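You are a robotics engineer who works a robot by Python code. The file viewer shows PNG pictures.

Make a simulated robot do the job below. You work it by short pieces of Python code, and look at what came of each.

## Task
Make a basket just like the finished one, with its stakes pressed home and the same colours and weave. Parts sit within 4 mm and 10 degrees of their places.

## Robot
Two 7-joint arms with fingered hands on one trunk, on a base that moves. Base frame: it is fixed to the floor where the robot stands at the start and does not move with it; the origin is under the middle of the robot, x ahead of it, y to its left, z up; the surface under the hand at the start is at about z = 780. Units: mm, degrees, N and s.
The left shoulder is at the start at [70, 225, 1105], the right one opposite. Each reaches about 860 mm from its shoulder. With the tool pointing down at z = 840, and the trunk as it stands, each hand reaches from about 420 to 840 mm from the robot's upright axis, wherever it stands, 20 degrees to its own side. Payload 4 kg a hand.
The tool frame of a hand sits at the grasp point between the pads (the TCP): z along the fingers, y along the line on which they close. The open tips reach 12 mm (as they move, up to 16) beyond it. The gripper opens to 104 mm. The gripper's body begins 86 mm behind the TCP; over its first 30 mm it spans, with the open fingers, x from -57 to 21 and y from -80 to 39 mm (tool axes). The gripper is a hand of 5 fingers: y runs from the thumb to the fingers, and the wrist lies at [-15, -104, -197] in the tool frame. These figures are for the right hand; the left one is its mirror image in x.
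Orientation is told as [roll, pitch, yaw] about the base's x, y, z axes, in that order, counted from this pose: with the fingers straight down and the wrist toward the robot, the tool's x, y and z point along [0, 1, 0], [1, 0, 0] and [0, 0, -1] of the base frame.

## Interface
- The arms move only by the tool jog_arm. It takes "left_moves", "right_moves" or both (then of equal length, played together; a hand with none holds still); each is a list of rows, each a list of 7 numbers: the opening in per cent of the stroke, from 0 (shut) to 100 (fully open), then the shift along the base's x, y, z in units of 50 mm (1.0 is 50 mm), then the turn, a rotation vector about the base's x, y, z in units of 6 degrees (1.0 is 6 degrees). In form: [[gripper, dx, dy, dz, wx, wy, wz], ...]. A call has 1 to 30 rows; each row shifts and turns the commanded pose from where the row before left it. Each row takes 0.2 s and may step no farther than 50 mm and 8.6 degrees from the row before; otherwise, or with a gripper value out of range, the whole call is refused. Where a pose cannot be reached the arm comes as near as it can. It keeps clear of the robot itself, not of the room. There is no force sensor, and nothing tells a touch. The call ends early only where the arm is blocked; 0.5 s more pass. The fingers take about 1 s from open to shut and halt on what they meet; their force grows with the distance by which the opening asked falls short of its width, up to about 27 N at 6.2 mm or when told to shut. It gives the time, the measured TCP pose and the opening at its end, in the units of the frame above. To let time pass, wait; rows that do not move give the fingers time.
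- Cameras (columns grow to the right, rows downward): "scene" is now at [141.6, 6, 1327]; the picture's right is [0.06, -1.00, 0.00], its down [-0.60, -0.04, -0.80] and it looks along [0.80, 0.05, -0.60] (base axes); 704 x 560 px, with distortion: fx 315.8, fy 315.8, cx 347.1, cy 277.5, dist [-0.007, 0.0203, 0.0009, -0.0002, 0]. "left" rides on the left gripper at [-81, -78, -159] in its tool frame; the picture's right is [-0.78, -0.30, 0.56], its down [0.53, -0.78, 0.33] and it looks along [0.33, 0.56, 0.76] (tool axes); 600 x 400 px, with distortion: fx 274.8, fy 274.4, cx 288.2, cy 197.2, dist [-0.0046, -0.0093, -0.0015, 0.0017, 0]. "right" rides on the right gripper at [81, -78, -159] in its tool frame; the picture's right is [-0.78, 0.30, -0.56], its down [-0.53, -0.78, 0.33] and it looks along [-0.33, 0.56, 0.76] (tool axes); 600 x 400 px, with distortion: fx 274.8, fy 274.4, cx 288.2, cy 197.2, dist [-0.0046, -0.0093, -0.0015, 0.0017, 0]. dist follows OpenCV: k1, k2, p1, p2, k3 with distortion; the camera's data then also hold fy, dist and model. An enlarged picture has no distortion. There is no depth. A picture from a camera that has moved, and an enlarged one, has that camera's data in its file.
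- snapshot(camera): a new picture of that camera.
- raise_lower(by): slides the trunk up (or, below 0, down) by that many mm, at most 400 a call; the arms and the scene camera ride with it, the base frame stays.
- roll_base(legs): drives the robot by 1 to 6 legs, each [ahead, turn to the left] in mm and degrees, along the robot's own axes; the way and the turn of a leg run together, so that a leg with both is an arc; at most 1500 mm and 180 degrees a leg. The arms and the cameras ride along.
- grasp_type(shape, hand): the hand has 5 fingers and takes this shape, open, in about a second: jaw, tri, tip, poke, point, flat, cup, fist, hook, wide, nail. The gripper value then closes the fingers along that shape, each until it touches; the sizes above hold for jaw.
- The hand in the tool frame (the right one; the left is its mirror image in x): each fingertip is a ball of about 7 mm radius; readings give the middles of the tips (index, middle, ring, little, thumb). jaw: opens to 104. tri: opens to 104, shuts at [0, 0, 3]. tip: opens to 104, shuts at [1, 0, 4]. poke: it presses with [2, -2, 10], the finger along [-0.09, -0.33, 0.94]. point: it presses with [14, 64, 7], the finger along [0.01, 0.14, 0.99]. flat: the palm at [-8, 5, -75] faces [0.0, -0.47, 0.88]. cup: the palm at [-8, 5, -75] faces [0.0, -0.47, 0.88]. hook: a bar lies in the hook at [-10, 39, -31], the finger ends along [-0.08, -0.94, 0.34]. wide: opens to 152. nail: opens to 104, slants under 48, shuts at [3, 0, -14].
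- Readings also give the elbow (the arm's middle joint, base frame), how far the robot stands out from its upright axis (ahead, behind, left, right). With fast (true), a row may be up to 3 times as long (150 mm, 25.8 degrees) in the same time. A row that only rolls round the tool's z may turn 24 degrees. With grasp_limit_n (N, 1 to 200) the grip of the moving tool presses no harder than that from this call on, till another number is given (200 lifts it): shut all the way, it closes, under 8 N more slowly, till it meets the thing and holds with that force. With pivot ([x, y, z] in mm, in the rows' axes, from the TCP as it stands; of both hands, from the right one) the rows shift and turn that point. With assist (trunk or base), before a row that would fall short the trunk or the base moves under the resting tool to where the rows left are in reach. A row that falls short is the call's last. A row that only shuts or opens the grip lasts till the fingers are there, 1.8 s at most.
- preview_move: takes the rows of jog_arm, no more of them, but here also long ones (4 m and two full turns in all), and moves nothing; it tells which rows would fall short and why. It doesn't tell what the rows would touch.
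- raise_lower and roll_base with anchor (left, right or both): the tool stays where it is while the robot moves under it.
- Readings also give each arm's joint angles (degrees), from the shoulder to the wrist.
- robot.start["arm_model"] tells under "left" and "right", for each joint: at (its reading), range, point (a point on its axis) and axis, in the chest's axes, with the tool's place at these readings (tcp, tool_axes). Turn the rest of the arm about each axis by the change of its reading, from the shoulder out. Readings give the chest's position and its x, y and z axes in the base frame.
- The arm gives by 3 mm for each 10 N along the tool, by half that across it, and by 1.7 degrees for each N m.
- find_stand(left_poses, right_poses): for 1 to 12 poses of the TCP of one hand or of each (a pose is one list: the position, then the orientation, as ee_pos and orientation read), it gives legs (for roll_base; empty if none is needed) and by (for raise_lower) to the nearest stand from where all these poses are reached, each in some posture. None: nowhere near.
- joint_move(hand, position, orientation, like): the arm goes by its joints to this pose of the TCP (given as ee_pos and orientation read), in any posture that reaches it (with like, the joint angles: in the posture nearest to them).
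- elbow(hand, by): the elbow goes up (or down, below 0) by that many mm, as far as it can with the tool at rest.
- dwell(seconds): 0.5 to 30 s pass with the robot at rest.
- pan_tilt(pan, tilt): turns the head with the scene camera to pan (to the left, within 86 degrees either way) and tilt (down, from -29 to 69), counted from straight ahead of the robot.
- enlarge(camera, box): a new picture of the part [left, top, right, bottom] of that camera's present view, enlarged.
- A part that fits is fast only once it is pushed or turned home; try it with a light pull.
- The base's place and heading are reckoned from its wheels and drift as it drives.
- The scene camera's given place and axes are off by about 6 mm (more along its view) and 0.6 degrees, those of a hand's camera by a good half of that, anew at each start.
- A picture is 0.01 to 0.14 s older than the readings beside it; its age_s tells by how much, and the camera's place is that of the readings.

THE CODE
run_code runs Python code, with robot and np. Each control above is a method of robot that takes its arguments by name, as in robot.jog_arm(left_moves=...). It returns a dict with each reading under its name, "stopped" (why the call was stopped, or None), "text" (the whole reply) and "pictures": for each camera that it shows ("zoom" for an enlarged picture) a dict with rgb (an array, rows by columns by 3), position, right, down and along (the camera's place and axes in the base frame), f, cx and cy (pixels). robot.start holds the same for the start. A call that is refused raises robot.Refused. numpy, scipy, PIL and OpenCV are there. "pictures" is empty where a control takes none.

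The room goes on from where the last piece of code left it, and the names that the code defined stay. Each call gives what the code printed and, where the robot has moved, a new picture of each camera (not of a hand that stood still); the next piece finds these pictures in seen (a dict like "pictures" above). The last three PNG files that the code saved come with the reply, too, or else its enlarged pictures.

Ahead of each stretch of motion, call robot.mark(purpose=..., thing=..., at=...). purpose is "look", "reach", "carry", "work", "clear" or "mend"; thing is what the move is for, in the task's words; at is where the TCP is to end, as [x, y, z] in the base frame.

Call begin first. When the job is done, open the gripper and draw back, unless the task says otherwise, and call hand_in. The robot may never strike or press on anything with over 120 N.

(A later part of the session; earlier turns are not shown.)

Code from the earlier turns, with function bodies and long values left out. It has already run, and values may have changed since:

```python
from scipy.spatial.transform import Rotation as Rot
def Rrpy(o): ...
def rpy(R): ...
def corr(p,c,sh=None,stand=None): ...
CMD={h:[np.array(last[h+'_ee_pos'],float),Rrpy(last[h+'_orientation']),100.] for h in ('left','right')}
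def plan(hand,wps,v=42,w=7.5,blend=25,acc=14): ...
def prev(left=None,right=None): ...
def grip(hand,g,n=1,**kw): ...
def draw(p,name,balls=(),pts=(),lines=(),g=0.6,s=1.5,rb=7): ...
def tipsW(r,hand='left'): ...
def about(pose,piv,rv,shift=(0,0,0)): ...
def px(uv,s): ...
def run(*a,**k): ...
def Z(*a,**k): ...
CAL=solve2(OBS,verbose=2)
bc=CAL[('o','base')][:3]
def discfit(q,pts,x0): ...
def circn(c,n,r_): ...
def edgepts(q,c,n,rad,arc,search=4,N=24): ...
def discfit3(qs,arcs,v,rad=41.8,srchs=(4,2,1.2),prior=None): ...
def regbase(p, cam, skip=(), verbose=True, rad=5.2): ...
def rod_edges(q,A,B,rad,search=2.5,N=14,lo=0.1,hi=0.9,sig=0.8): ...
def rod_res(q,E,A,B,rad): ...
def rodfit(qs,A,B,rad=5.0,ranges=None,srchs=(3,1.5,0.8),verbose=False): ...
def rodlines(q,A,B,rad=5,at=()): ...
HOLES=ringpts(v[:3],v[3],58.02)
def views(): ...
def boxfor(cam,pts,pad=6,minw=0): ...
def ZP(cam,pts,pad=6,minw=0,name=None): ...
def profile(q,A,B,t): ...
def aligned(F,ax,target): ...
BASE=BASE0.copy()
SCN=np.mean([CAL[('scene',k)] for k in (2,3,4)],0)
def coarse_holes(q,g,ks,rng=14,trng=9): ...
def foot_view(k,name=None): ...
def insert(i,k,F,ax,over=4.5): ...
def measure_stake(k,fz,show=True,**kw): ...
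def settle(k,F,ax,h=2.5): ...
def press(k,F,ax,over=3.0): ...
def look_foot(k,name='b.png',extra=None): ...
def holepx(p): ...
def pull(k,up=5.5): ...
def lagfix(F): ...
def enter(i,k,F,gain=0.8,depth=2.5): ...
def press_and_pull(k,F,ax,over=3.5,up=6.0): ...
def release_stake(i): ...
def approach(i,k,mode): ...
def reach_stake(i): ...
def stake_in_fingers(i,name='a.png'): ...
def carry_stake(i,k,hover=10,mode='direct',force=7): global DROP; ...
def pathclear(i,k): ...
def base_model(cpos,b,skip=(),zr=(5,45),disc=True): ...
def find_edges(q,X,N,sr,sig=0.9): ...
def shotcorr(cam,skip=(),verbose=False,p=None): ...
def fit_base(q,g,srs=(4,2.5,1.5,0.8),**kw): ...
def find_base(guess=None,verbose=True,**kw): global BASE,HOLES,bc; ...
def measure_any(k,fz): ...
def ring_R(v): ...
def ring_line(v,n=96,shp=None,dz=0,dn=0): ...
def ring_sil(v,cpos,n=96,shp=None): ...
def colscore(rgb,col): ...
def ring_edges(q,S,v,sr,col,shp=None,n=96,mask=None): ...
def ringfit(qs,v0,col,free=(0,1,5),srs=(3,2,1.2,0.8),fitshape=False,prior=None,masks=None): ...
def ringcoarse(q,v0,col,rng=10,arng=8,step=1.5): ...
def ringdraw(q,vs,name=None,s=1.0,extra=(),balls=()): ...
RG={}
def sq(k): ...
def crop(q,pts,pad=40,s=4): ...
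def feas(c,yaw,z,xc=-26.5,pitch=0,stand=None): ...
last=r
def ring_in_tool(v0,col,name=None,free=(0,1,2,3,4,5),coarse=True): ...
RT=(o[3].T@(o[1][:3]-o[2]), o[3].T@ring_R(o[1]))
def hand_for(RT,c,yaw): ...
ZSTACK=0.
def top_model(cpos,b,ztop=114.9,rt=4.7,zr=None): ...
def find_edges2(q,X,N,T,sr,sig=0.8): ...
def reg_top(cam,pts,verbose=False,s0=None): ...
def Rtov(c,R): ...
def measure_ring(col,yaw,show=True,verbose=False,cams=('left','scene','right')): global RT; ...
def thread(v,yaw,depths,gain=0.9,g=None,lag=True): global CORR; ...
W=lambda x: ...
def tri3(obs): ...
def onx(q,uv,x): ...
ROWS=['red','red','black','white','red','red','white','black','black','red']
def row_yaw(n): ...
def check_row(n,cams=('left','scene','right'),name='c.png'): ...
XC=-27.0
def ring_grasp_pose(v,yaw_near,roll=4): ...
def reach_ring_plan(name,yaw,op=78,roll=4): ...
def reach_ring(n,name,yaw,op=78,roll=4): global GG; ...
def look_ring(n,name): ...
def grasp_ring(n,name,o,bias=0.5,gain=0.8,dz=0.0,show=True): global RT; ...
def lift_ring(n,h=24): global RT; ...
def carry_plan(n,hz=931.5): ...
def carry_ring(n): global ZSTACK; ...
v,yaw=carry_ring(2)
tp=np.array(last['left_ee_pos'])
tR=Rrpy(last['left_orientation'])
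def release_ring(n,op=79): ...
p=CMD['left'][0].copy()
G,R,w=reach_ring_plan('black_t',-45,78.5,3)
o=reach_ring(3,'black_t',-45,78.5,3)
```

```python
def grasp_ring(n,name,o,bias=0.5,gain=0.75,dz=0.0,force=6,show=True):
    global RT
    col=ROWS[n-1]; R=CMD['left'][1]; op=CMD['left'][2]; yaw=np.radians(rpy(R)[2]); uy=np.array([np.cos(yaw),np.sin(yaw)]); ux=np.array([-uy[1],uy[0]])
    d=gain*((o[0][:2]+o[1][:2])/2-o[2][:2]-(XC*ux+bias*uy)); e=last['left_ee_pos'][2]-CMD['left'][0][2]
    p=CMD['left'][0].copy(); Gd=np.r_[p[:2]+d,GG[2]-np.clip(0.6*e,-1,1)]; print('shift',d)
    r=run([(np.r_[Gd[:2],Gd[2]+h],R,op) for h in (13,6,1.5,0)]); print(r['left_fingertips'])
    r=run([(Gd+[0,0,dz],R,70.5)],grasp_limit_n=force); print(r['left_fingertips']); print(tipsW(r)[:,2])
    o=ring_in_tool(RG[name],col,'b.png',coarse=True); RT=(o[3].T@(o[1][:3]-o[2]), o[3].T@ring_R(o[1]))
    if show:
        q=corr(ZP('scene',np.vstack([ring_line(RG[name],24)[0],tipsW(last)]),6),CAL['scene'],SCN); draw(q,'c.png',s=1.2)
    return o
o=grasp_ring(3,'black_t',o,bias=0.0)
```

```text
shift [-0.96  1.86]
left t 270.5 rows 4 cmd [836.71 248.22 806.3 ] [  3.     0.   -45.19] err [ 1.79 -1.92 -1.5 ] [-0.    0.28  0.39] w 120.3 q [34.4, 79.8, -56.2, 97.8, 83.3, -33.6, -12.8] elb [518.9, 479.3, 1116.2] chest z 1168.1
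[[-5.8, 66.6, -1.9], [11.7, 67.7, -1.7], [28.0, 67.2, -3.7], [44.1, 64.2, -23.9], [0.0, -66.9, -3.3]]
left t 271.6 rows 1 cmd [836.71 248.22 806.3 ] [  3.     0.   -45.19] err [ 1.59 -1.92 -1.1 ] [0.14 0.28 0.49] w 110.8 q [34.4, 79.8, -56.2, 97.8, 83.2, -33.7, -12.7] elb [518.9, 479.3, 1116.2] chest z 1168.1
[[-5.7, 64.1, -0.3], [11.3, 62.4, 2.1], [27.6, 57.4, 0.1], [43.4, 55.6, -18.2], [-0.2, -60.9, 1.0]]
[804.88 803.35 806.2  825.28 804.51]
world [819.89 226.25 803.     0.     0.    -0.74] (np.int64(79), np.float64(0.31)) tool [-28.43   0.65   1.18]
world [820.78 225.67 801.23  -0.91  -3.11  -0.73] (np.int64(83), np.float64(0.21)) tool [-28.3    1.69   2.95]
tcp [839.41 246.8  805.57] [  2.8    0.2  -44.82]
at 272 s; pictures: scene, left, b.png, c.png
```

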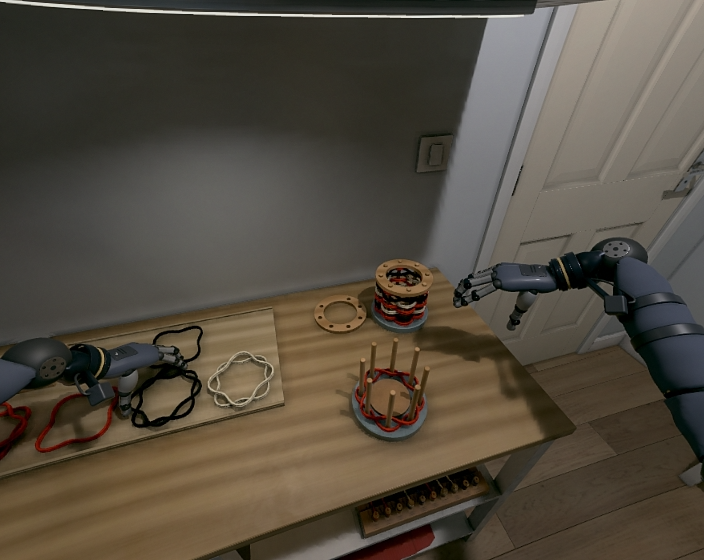

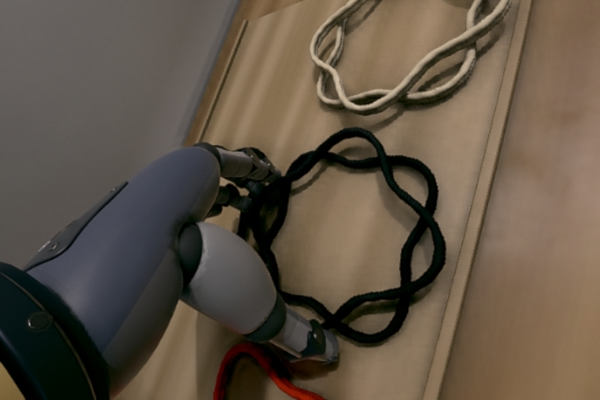

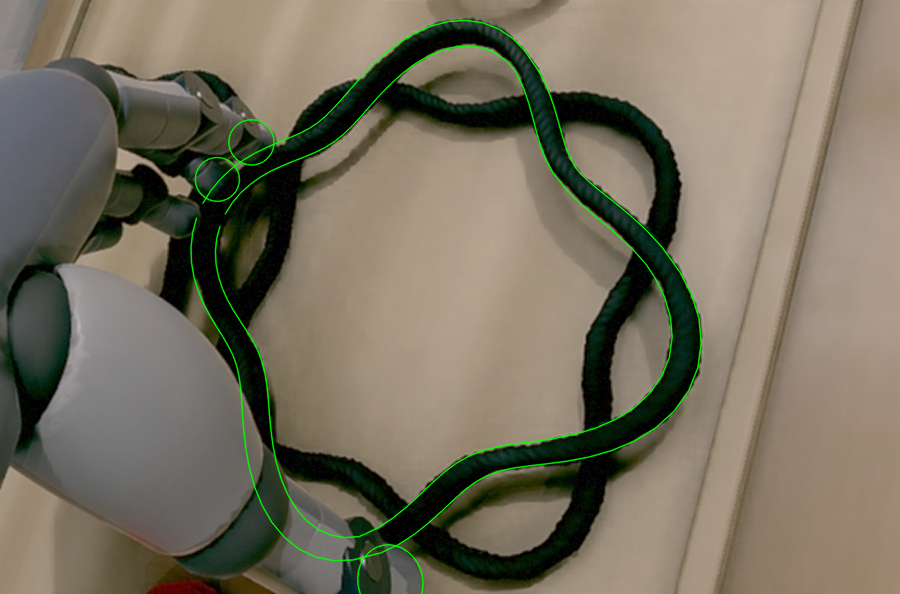

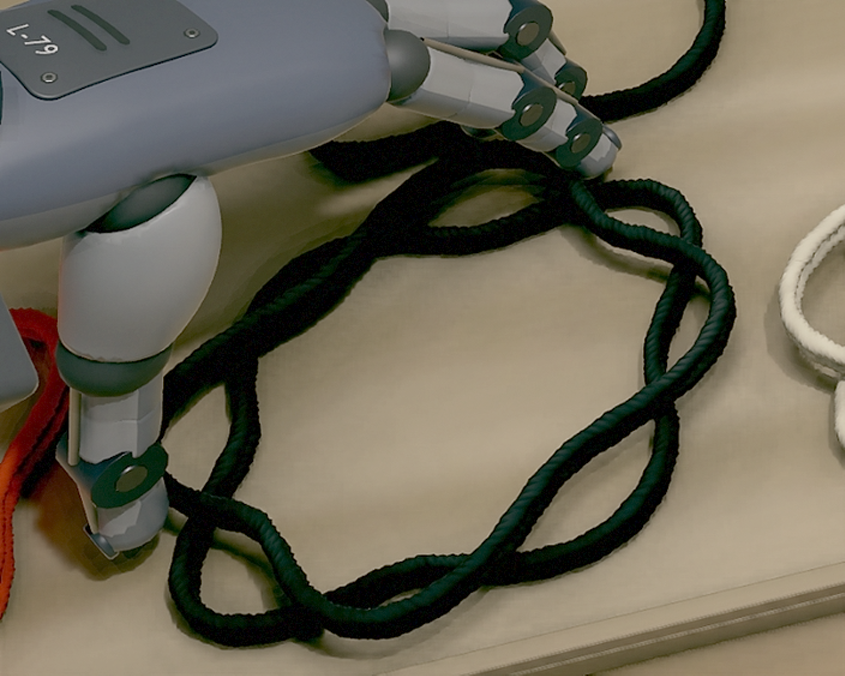

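```python
RT=(o[3].T@(o[0][:3]-o[2]), o[3].T@ring_R(o[0]))
v=lift_ring(3)
q=corr(ZP('scene',np.vstack([ring_line(v,24)[0],tipsW(last)]),6),CAL['scene'],SCN); os_=ringfit([q],v,'black',free=range(6),prior=[3,3,1,3,3,3]); print(os_[:3]); _=ringdraw(q,[os_[0]],'c.png',1.2)
```

```text
left t 272.8 rows 3 cmd [836.71 248.22 830.3 ] [  3.     0.   -45.19] err [-0.31 -1.62 -0.4 ] [0.   0.28 0.29] w 100.2 q [35.5, 82.0, -54.9, 100.2, 84.5, -35.9, -12.1] elb [518.0, 482.3, 1121.2] chest z 1168.1
[[-5.9, 62.5, 0.8], [11.3, 60.8, 2.7], [27.6, 57.4, 0.1], [43.4, 55.6, -18.2], [0.0, -61.8, 0.5]]
ring (array([816.06, 229.85, 824.01,   1.02,  -1.61,  -0.73]), np.int64(99), np.float64(0.24)) in tool [-28.24  -0.05   3.53]
(array([817.91, 228.8 , 823.98,   1.21,  -1.85,  -0.85]), np.int64(139), np.float64(0.2))
at 273 s; pictures: scene, left, b.png, c.png
```

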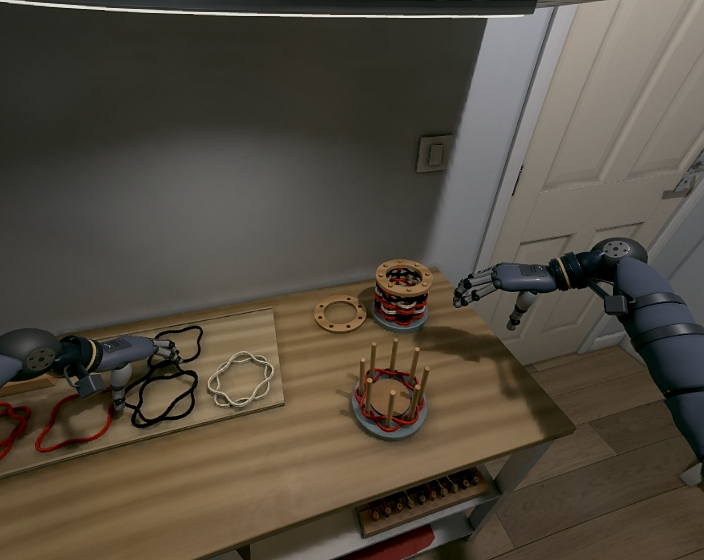

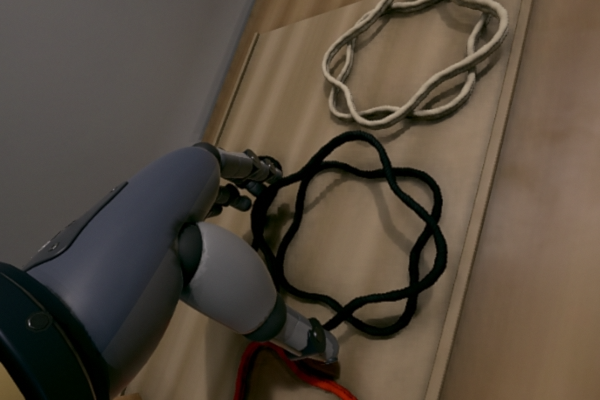

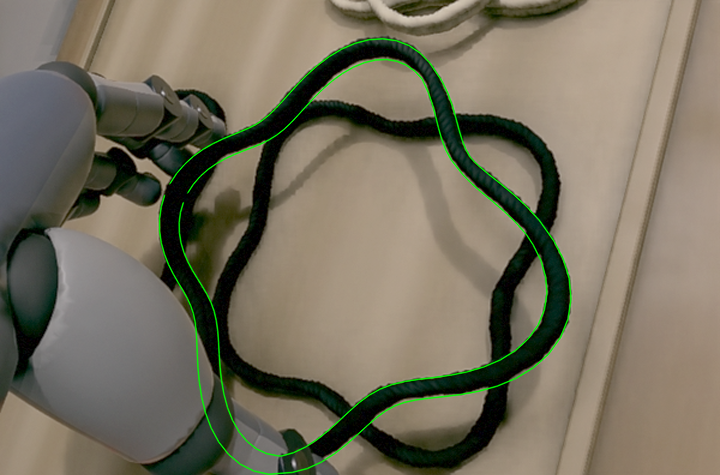

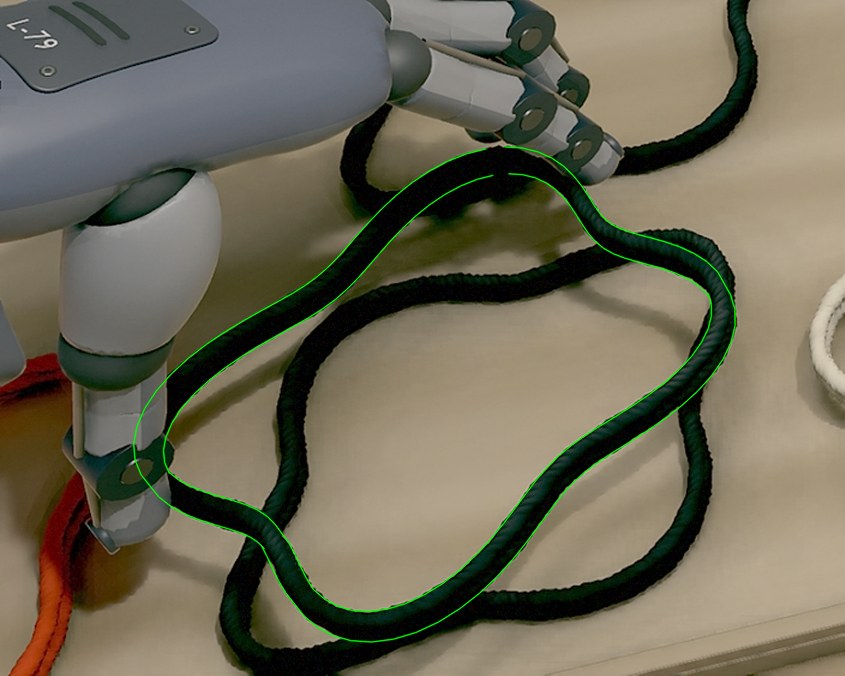

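```python
carry_plan.__defaults__=(933.0,)
v,yaw=carry_ring(3)
```

```text
left t 276.7 rows 17 cmd [ 710.36 -204.11  936.96] [  0.87   0.69 -68.94] err [ 3.14 -3.99 -2.66] [-0.18  0.22  0.34] w 107.1 q [65.3, 20.3, -65.4, 101.0, 54.9, -74.9, 22.1] elb [676.7, 191.2, 1042.8] chest z 1167.1
[[-6.1, 63.0, 0.7], [11.3, 60.8, 2.7], [28.8, 56.2, -0.4], [43.4, 55.6, -18.2], [-0.9, -63.4, 0.2]]
left corr [-0.98 -0.28  0.44  0.06  0.    0.02] inl 85 of 136 0.19
scene corr [-0.97  0.45 -0.32  0.02 -0.1  -0.06] inl 96 of 136 0.16
[ 4.03 -2.59  9.44 -0.27 -5.96  0.2 ] (np.int64(115), np.float64(0.27))
[ 4.64 -2.9   9.51  1.51 -6.39  0.39] (np.int64(137), np.float64(0.2))
ring - target [ 3.98 -2.45 10.56  1.55 -6.3   0.47] (np.int64(228), np.float64(0.27)) in tool [-26.9   -1.32   6.07]
at 277 s; pictures: scene, left, a.png
```

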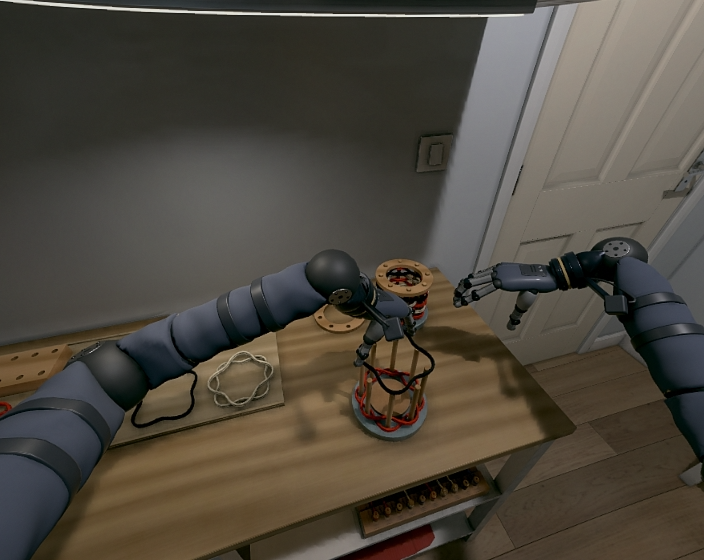

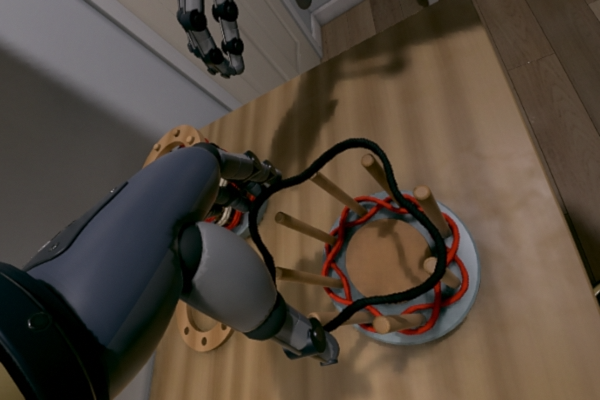

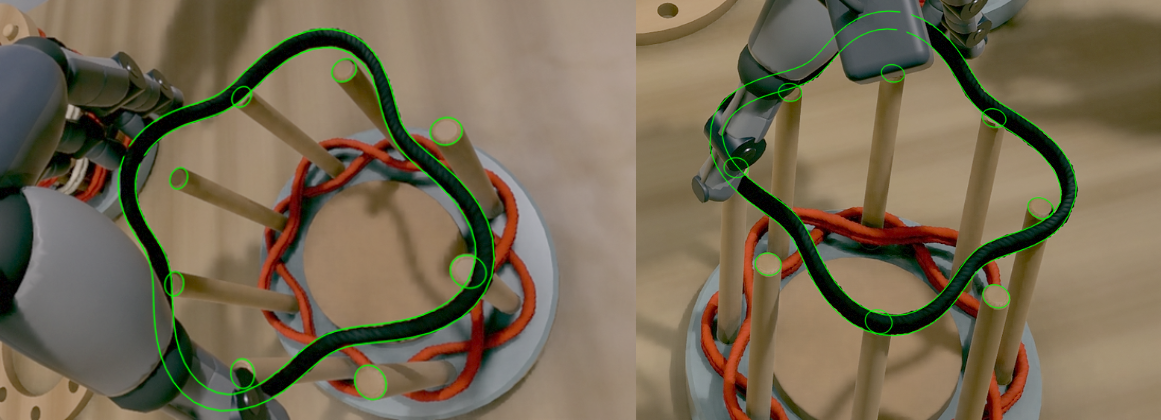

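```python
rows=[]
for t in (0.55,1):
    p,R=about(CMD['left'],v[:3],np.r_[-0.75*t*v[3:5],-0.3*t],np.array([-3.5,1.9,-0.5])*t); rows.append((p,R,70.5))
r=run(rows,grasp_limit_n=8); print(r['left_fingertips'])
v=measure_ring('black',yaw,cams=('left','scene'),verbose=True)
```

```text
left t 277.6 rows 2 cmd [ 707.58 -202.17  934.33] [ -3.96   1.28 -69.32] err [ 3.92 -1.43 -1.03] [-0.07  0.23  0.13] w 107.2 q [64.1, 21.0, -63.5, 99.6, 59.6, -73.9, 20.2] elb [674.3, 194.9, 1037.5] chest z 1167.1
[[-5.8, 62.1, 0.9], [11.3, 60.8, 2.7], [28.8, 56.2, -0.4], [43.4, 55.6, -18.2], [1.2, -62.3, 1.1]]
left corr [-0.63 -0.05 -0.23 -0.1   0.15 -0.04] inl 82 of 136 0.22
scene corr [ 0.11  0.12  0.28  0.06  0.02 -0.06] inl 98 of 136 0.13
[ 0.67  0.5   6.82 -0.76 -5.16 -0.36] (np.int64(106), np.float64(0.23))
[ 1.95 -0.05  6.06  1.31 -5.42 -0.23] (np.int64(153), np.float64(0.21))
ring - target [ 0.89  0.64  7.72  1.56 -5.22 -0.25] (np.int64(240), np.float64(0.27)) in tool [-27.69   0.01  10.24]
at 278 s; pictures: scene, left, a.png
```

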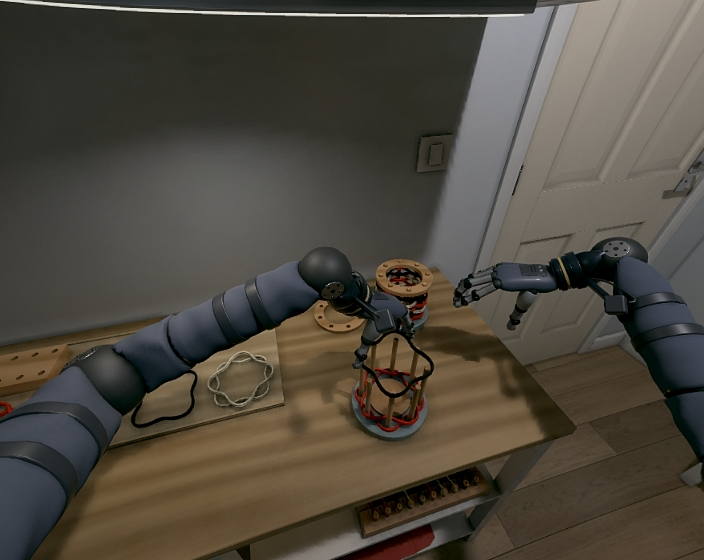

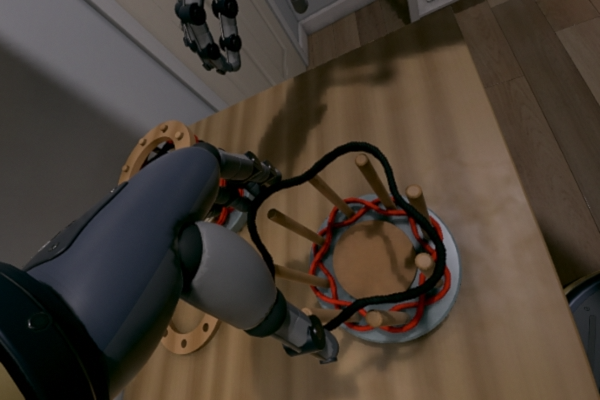

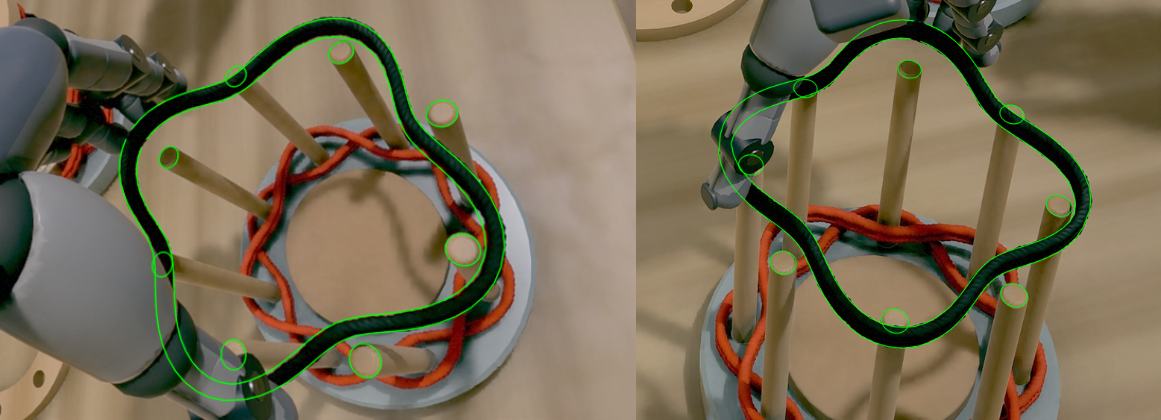

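```python
p=CMD['left'][0].copy(); R=CMD['left'][1]
r=run([(p+[-0.7*min(1,z/3),-0.3*min(1,z/3),-z],R,70.5) for z in (3,9,19,31,41,44)]); print(r['left_fingertips'])
v=measure_ring('black',yaw,cams=('left','scene','right'))
tp=np.array(last['left_ee_pos']); tR=Rrpy(last['left_orientation']); print((np.array([h+[0,0,115.5] for h in HOLES])-tp)@tR)
```

```text
left t 279.3 rows 6 cmd [ 706.88 -202.47  890.33] [ -3.96   1.28 -69.32] err [ 2.52 -1.43 -0.23] [-0.03  0.14  0.22] w 105.7 q [60.6, 21.8, -66.4, 98.4, 56.6, -69.0, 19.4] elb [665.5, 203.4, 1021.7] chest z 1165.2
[[-5.8, 62.1, 0.9], [11.3, 60.8, 2.7], [28.8, 56.2, -0.4], [43.4, 55.6, -18.2], [-0.5, -61.7, 0.6]]
ring - target [  0.     0.89 -38.51   1.92  -7.16   0.08] (np.int64(292), np.float64(0.3)) in tool [-26.17  -0.05  13.12]
[[ 11.03  41.49 -29.13]
 [ 28.62   0.72 -29.47]
 [ 12.32 -40.53 -27.36]
 [-28.33 -58.1  -24.04]
 [-69.52 -41.68 -21.47]
 [-87.11  -0.91 -21.13]
 [-70.8   40.34 -23.24]
 [-30.15  57.9  -26.55]]
at 279 s; pictures: scene, left, a.png
```

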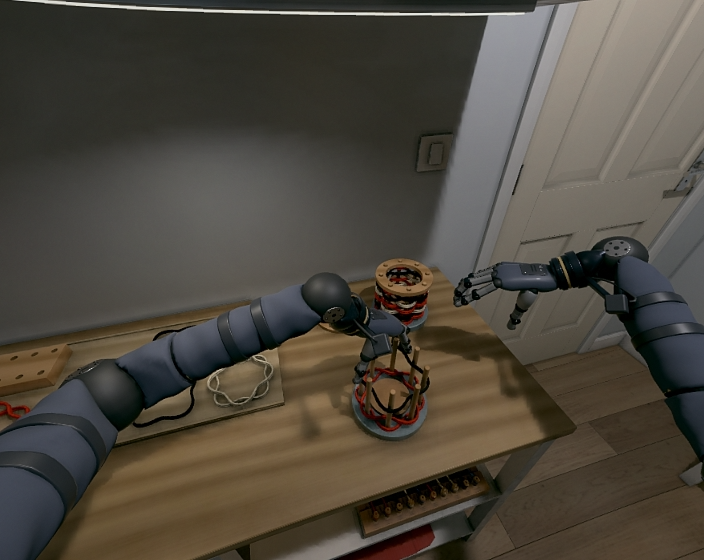

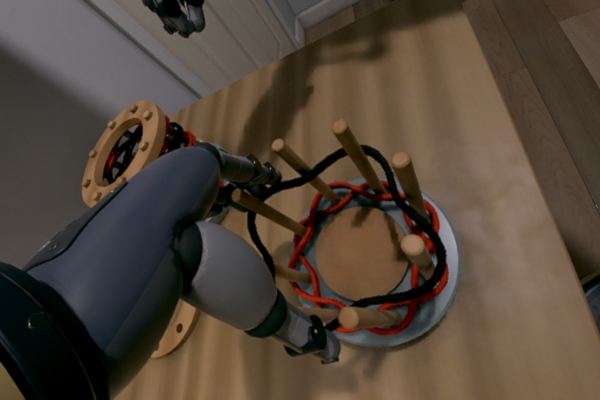

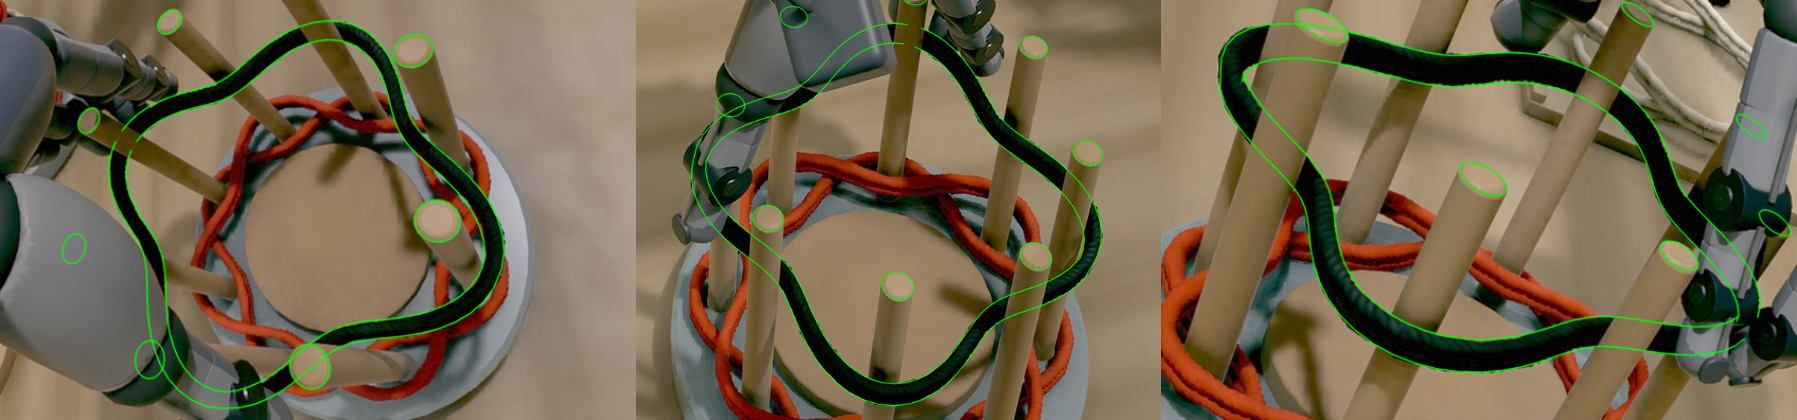

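```python
v=release_ring(3)
```

```text
left t 280.6 rows 1 cmd [ 706.88 -202.47  890.33] [ -3.96   1.28 -69.32] err [ 2.72 -1.13  0.07] [-0.03  0.14  0.22] w 121.5 q [60.7, 21.8, -66.4, 98.4, 56.6, -69.1, 19.4] elb [665.5, 203.4, 1021.7] chest z 1165.2
row 3 off [ 0.53 -0.5  -0.48 -0.01 -0.21 -0.59] (np.int64(280), np.float64(0.31))
at 281 s; pictures: scene, left, c.png
```

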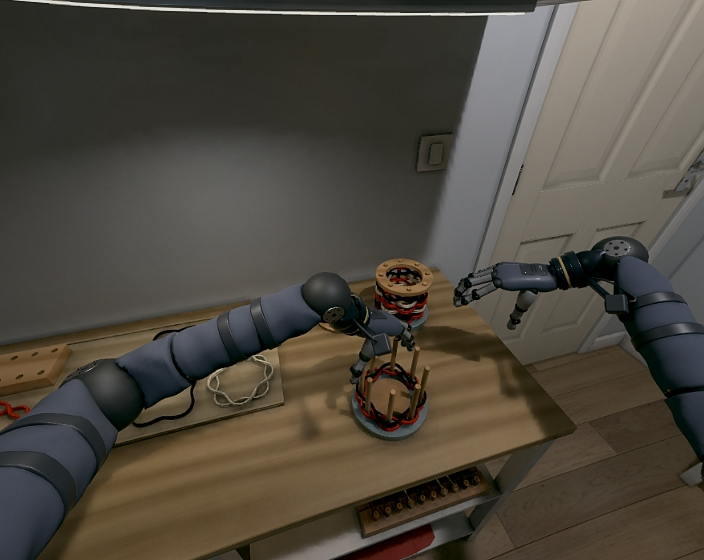

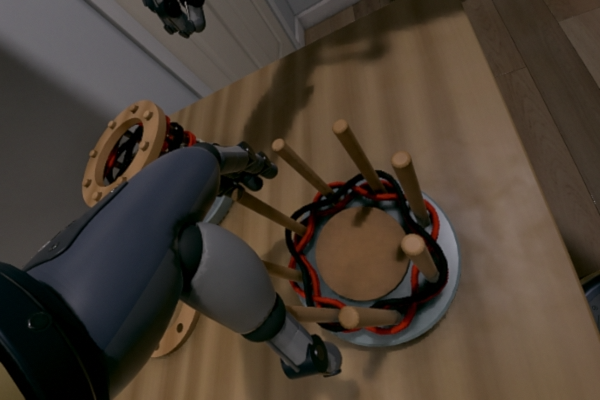

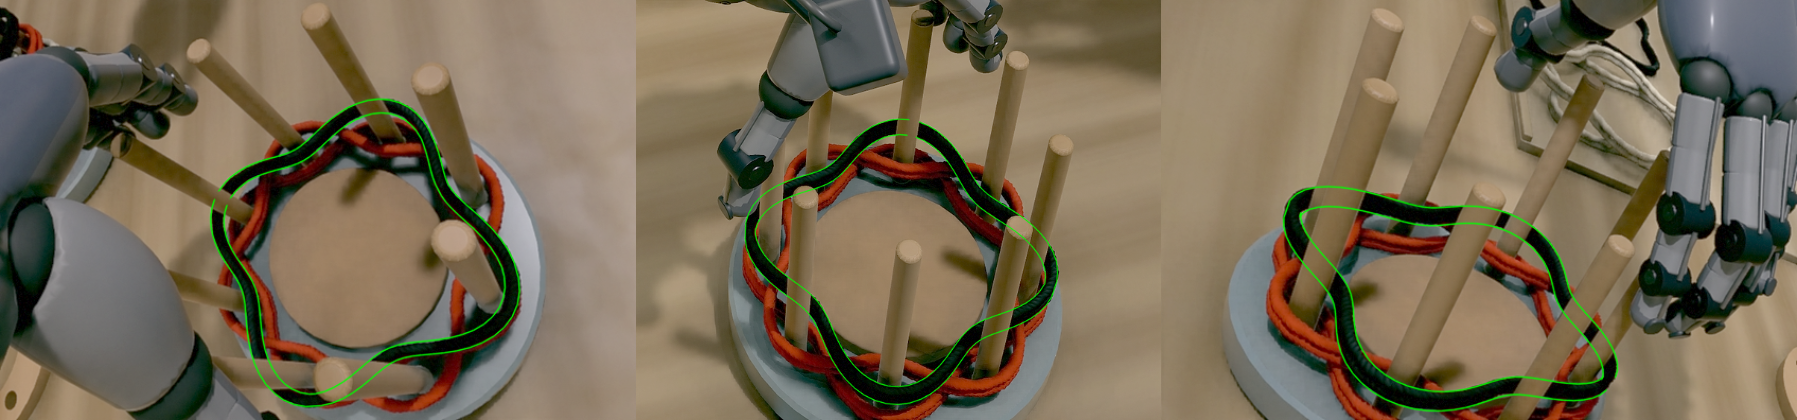

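```python
def ring_grasp_pose(v,yaw_near,roll=4):
    yaw=v[5]+45+90*round((yaw_near-v[5]-45)/90); R=Rrpy([roll,0,yaw]); u=np.r_[-np.sin(np.radians(yaw)),np.cos(np.radians(yaw)),0]
    return np.r_[v[:2],796.5 if v[2]<798 else 803.8]-XC*u,R
XC=-29.0
G,R,w=reach_ring_plan('white_t',-45,78.5,2); prev(w+[(G,R,78.5)])
o=reach_ring(4,'white_t',-45,78.5,2)
```

```text
16 rows; every row is in reach
left fingertips at the last pose, as now bent (base frame): [[883.0, 43.0, 805.0], [895.0, 55.0, 803.0], [907.0, 67.0, 808.0], [916.0, 79.0, 829.0], [791.0, 142.0, 806.0]]
left t 284.1 rows 15 cmd [838.66  95.65 822.8 ] [  2.     0.   -45.14] err [ 0.54 -1.45 -1.1 ] [-0.07  0.21  0.24] w 119.0 q [44.8, 61.9, -58.5, 103.5, 58.1, -49.6, 14.6] elb [582.9, 420.2, 1053.8] chest z 1165.0
[[-5.8, 66.9, -2.7], [10.9, 67.2, -2.0], [27.5, 67.5, -3.8], [43.1, 64.9, -24.7], [0.6, -67.0, -2.3]]
base [ 684.29 -214.15  -24.89] inliers (np.int64(56), 96, np.float64(0.118)) moved [  3.58 -21.64 -11.74]
world [817.02  74.93 803.     0.     0.     0.01] (np.int64(90), np.float64(0.24)) tool [-29.24  -1.39  16.97]
world [817.08  75.12 803.04  -0.5    0.51  -0.25] (np.int64(86), np.float64(0.17)) tool [-29.06  -1.48  16.94]
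tcp [838.32  94.26 820.83] [  1.71   0.26 -44.85]
TCP z by camera 820.8 by ring 820.8 reading 821.7
at 284 s; pictures: scene, left, b.png
```

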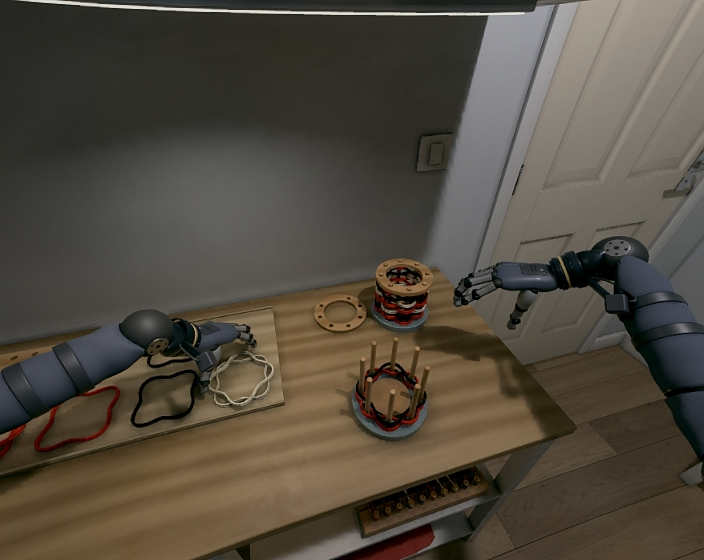

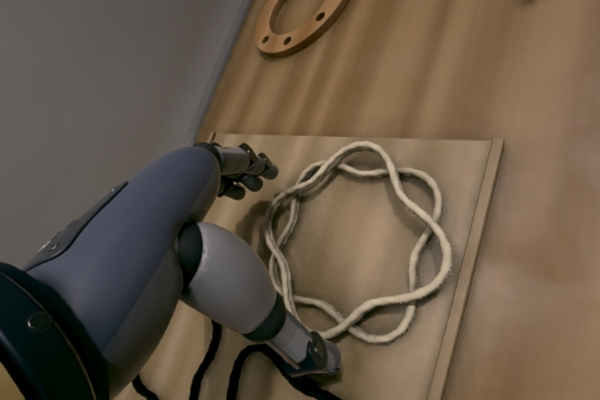

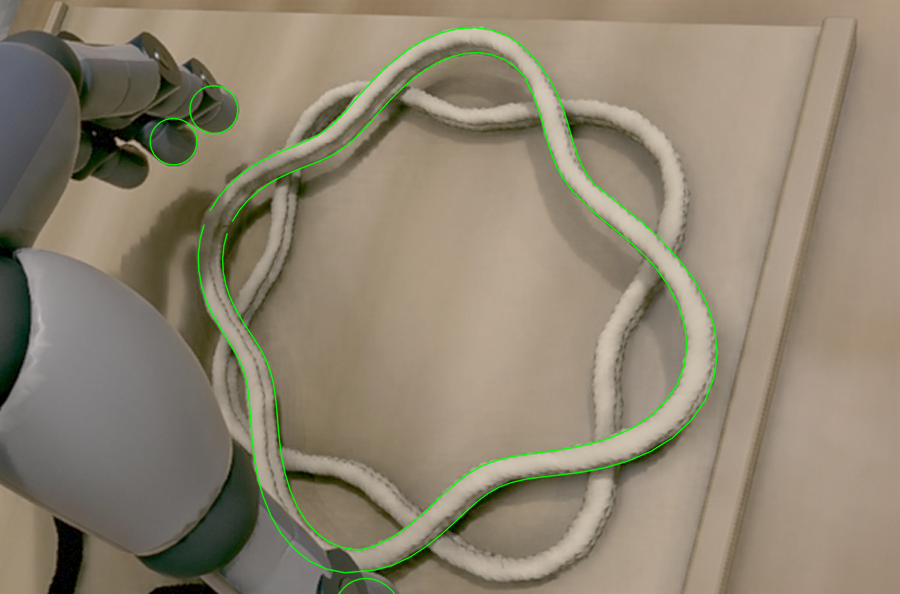

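```python
o=grasp_ring(4,'white_t',o,bias=0.0,force=10)
```

```text
shift [-0.53  0.92]
left t 285.3 rows 4 cmd [838.12  96.57 804.46] [  2.     0.   -45.14] err [ 1.48 -1.77 -0.66] [-0.07  0.21  0.24] w 119.0 q [43.3, 61.1, -59.0, 102.0, 56.9, -47.6, 14.3] elb [577.8, 415.7, 1044.0] chest z 1165.0
[[-5.8, 66.9, -2.7], [10.9, 67.2, -2.0], [27.5, 67.5, -3.8], [43.1, 64.9, -24.7], [0.6, -67.0, -2.3]]
left t 286.4 rows 1 cmd [838.12  96.57 804.46] [  2.     0.   -45.14] err [ 2.38 -0.57 -0.66] [-0.07  0.21  0.24] w 112.4 q [43.3, 61.2, -59.0, 102.0, 57.0, -47.6, 14.3] elb [583.3, 414.6, 1046.4] chest z 1165.0
[[-6.1, 64.3, 0.1], [10.2, 61.5, 0.3], [28.3, 57.7, -0.1], [42.9, 57.4, -18.9], [0.4, -60.3, 1.0]]
[803.4  803.71 804.69 823.94 802.92]
world [820.69  73.34 803.     0.     0.    -0.22] (np.int64(73), np.float64(0.27)) tool [-29.78   2.06  -0.06]
world [821.5   72.72 800.96  -0.63  -1.03   0.03] (np.int64(70), np.float64(0.24)) tool [-29.71   3.08   1.99]
tcp [840.21  95.91 803.84] [  1.73   0.12 -44.81]
at 286 s; pictures: scene, left, b.png, c.png
```

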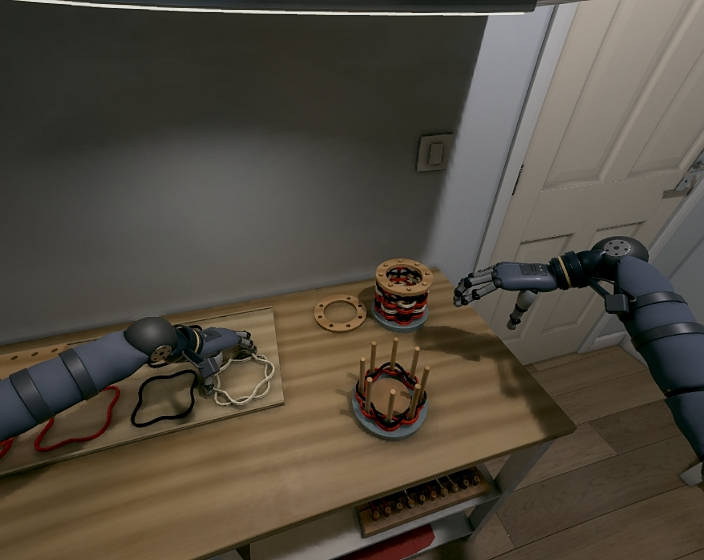

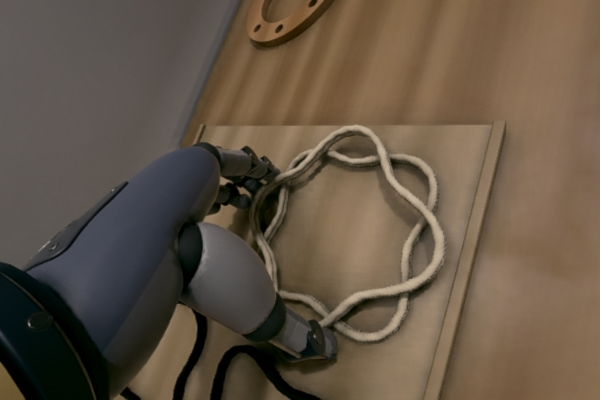

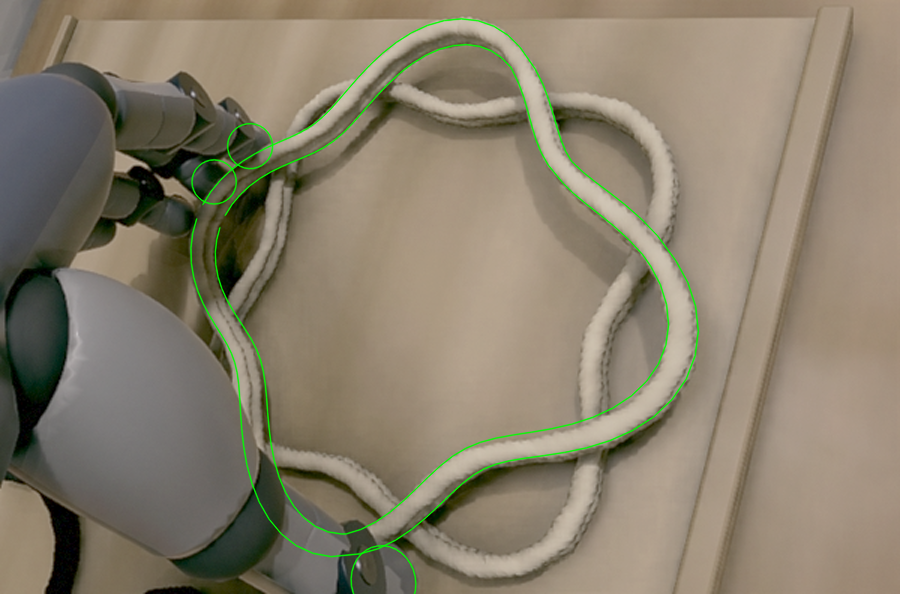

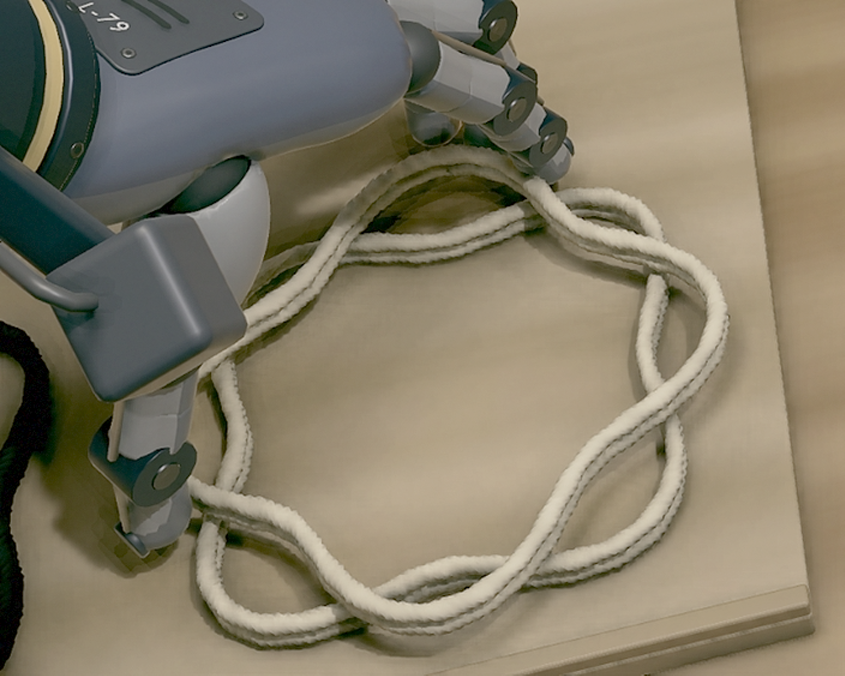

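```python
def carry_plan(n,hz=932.0,droop=0.0,slip=0.0):
    Rd=Rot.from_rotvec(np.radians([0,droop,0])).as_matrix()
    if (Rd@[-1,0,0])[2]<0: Rd=Rd.T
    RTp=(Rd@RT[0]+[0,0,slip],Rd@RT[1])
    yaw=row_yaw(n); cands=[hand_for(RTp,np.r_[bc[:2],hz],yaw+90*k) for k in range(-3,3)]; want=BASE[2]-(45 if n%2 else 0)
    Gp,Rp=min(cands,key=lambda c: abs(rpy(c[1])[2]-want)); Gp=Gp-ARM_E; p=CMD['left'][0]; d=p-Gp; d[2]=0; L=np.linalg.norm(d); d/=L
    w=[(p+[0,0,34],None,None,22),(Gp+d*150+[0,0,22],Rp,None,47),(Gp+d*10+[0,0,9],None,None,35),(Gp,None,None,10)]
    return plan('left',w,blend=36,acc=11),Gp,Rp,RTp
ARM_E=np.array([1.6,-1.5,-1.0])
def carry_ring(n,droop=0.,slip=0.,hz=932.):
    global ZSTACK,RT
    ZSTACK=10*(n-1); w,Gp,Rp,RT=carry_plan(n,hz,droop,slip)
    robot.mark(purpose='carry',thing='%s ring, row %d'%(ROWS[n-1],n),at=np.r_[Gp[:2],max(878,803+10*n-5)].tolist())
    r=run(w); print(r['left_fingertips'])
    v=Rtov(np.zeros(3),Rp@RT[1]); yaw=row_yaw(n)+90*round((v[5]-row_yaw(n))/90)
    return measure_ring(ROWS[n-1],yaw,cams=('left','scene'),verbose=True),yaw
RT=(o[3].T@(o[0][:3]-o[2]), o[3].T@ring_R(o[0]))
w,Gp,Rp,_=carry_plan(4); print(Gp,rpy(Rp),[np.round(x[0]).tolist() for x in w]); prev(w)
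v,yaw=carry_ring(4)
```

```text
[ 693.14 -184.7   933.84] [  1.73   0.12 -24.47] [[838.0, 97.0, 814.0], [838.0, 95.0, 832.0], [831.0, 84.0, 849.0], [819.0, 60.0, 868.0], [803.0, 29.0, 892.0], [787.0, -3.0, 917.0], [771.0, -33.0, 941.0], [757.0, -60.0, 952.0], [743.0, -89.0, 952.0], [728.0, -118.0, 949.0], [715.0, -143.0, 946.0], [705.0, -161.0, 944.0], [699.0, -174.0, 943.0], [695.0, -181.0, 938.0], [693.0, -185.0, 934.0]]
15 rows; every row is in reach
left fingertips at the last pose, as now bent (base frame): [[750.0, -218.0, 933.0], [756.0, -201.0, 932.0], [759.0, -184.0, 934.0], [764.0, -171.0, 953.0], [640.0, -161.0, 933.0]]
left t 289.7 rows 15 cmd [ 693.14 -184.7   933.84] [  1.73   0.12 -24.47] err [ 2.06 -1.7  -0.74] [-0.13  0.25  0.17] w 110.3 q [62.7, 13.2, -67.9, 109.1, 30.5, -103.3, 69.0] elb [664.7, 153.3, 1025.9] chest z 1166.7
[[-6.1, 63.2, 0.3], [11.2, 62.3, 2.4], [27.2, 57.4, 0.4], [43.3, 55.7, -18.0], [0.4, -60.3, 1.0]]
left corr [-0.2  -0.82  0.74  0.18 -0.12  0.01] inl 84 of 136 0.18
scene corr [-2.5   0.64 -0.64 -0.04 -0.23  0.03] inl 99 of 136 0.15
[ 0.95  1.07 11.5   3.19 -2.34  0.14] (np.int64(89), np.float64(0.16))
[ 0.93  0.9  12.01  2.81 -1.96  0.11] (np.int64(81), np.float64(0.16))
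ring - target [ 0.75  1.12 12.07  2.7  -1.64  0.16] (np.int64(150), np.float64(0.2)) in tool [-28.53   1.71   2.88]
at 290 s; pictures: scene, left, a.png
```

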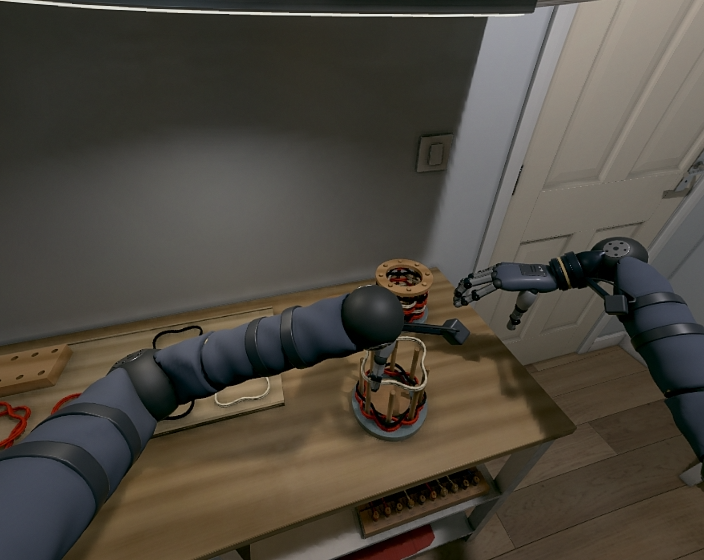

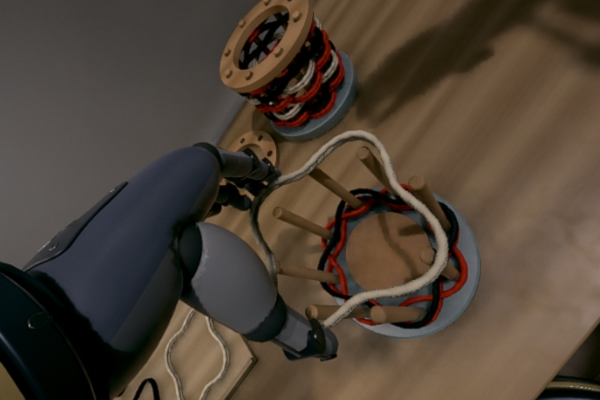

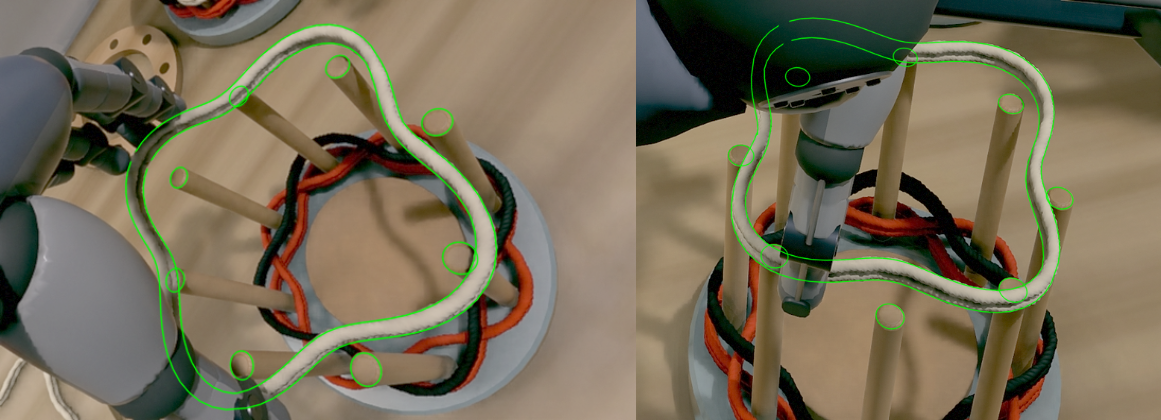

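```python
def thread(n,v,yaw,depth=40,level=0.7,gain=0.85):
    e=np.array(last['left_ee_pos'])-CMD['left'][0]; d=np.r_[gain*(bc[:2]-v[:2])+0.3*(e[:2]-[1.3,-1.5]),0]
    rv=np.r_[-level*v[3:5],yaw-v[5]]; h=v[2]-917.4; ds=[-h+2,-h+6,-1,7]; 
    while ds[-1]<depth-14: ds.append(ds[-1]+12)
    ds=[x for x in ds if x<depth-4]+[depth-3,depth]; rows=[]
    for i,dd in enumerate(ds):
        t=min(1,0.7+0.3*i); p,R=about(CMD['left'],v[:3],rv*t,d*t); rows.append((p-[0,0,h+dd],R,70.5))
    r=run(rows); print(r['left_fingertips'])
    v=measure_ring(ROWS[n-1],yaw,cams=('left','scene','right'))
    tp=np.array(last['left_ee_pos']); tR=Rrpy(last['left_orientation']); print(((np.array([h+[0,0,115.5] for h in HOLES])-tp)@tR).round(0).tolist()); return v
v=thread(4,v,yaw,41)
```

```text
left t 291.7 rows 8 cmd [ 692.89 -185.61  879.67] [ -0.47   0.39 -24.65] err [-0.49  0.61 -0.37] [-0.2   0.11  0.35] w 111.5 q [57.3, 15.7, -71.5, 108.2, 26.0, -95.7, 71.1] elb [653.5, 169.4, 998.4] chest z 1167.0
[[-6.0, 62.9, -0.8], [11.2, 62.3, 2.4], [27.2, 57.4, 0.4], [43.3, 55.7, -18.0], [0.4, -60.3, 1.0]]
ring - target [ -1.29   0.51 -40.34  -0.86   0.24   0.49] (np.int64(155), np.float64(0.21)) in tool [-29.94   3.23   2.59]
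[[-31.0, 62.0, -38.0], [10.0, 46.0, -39.0], [28.0, 5.0, -38.0], [11.0, -36.0, -38.0], [-30.0, -54.0, -37.0], [-71.0, -37.0, -37.0], [-88.0, 4.0, -37.0], [-72.0, 45.0, -38.0]]
at 292 s; pictures: scene, left, a.png
```

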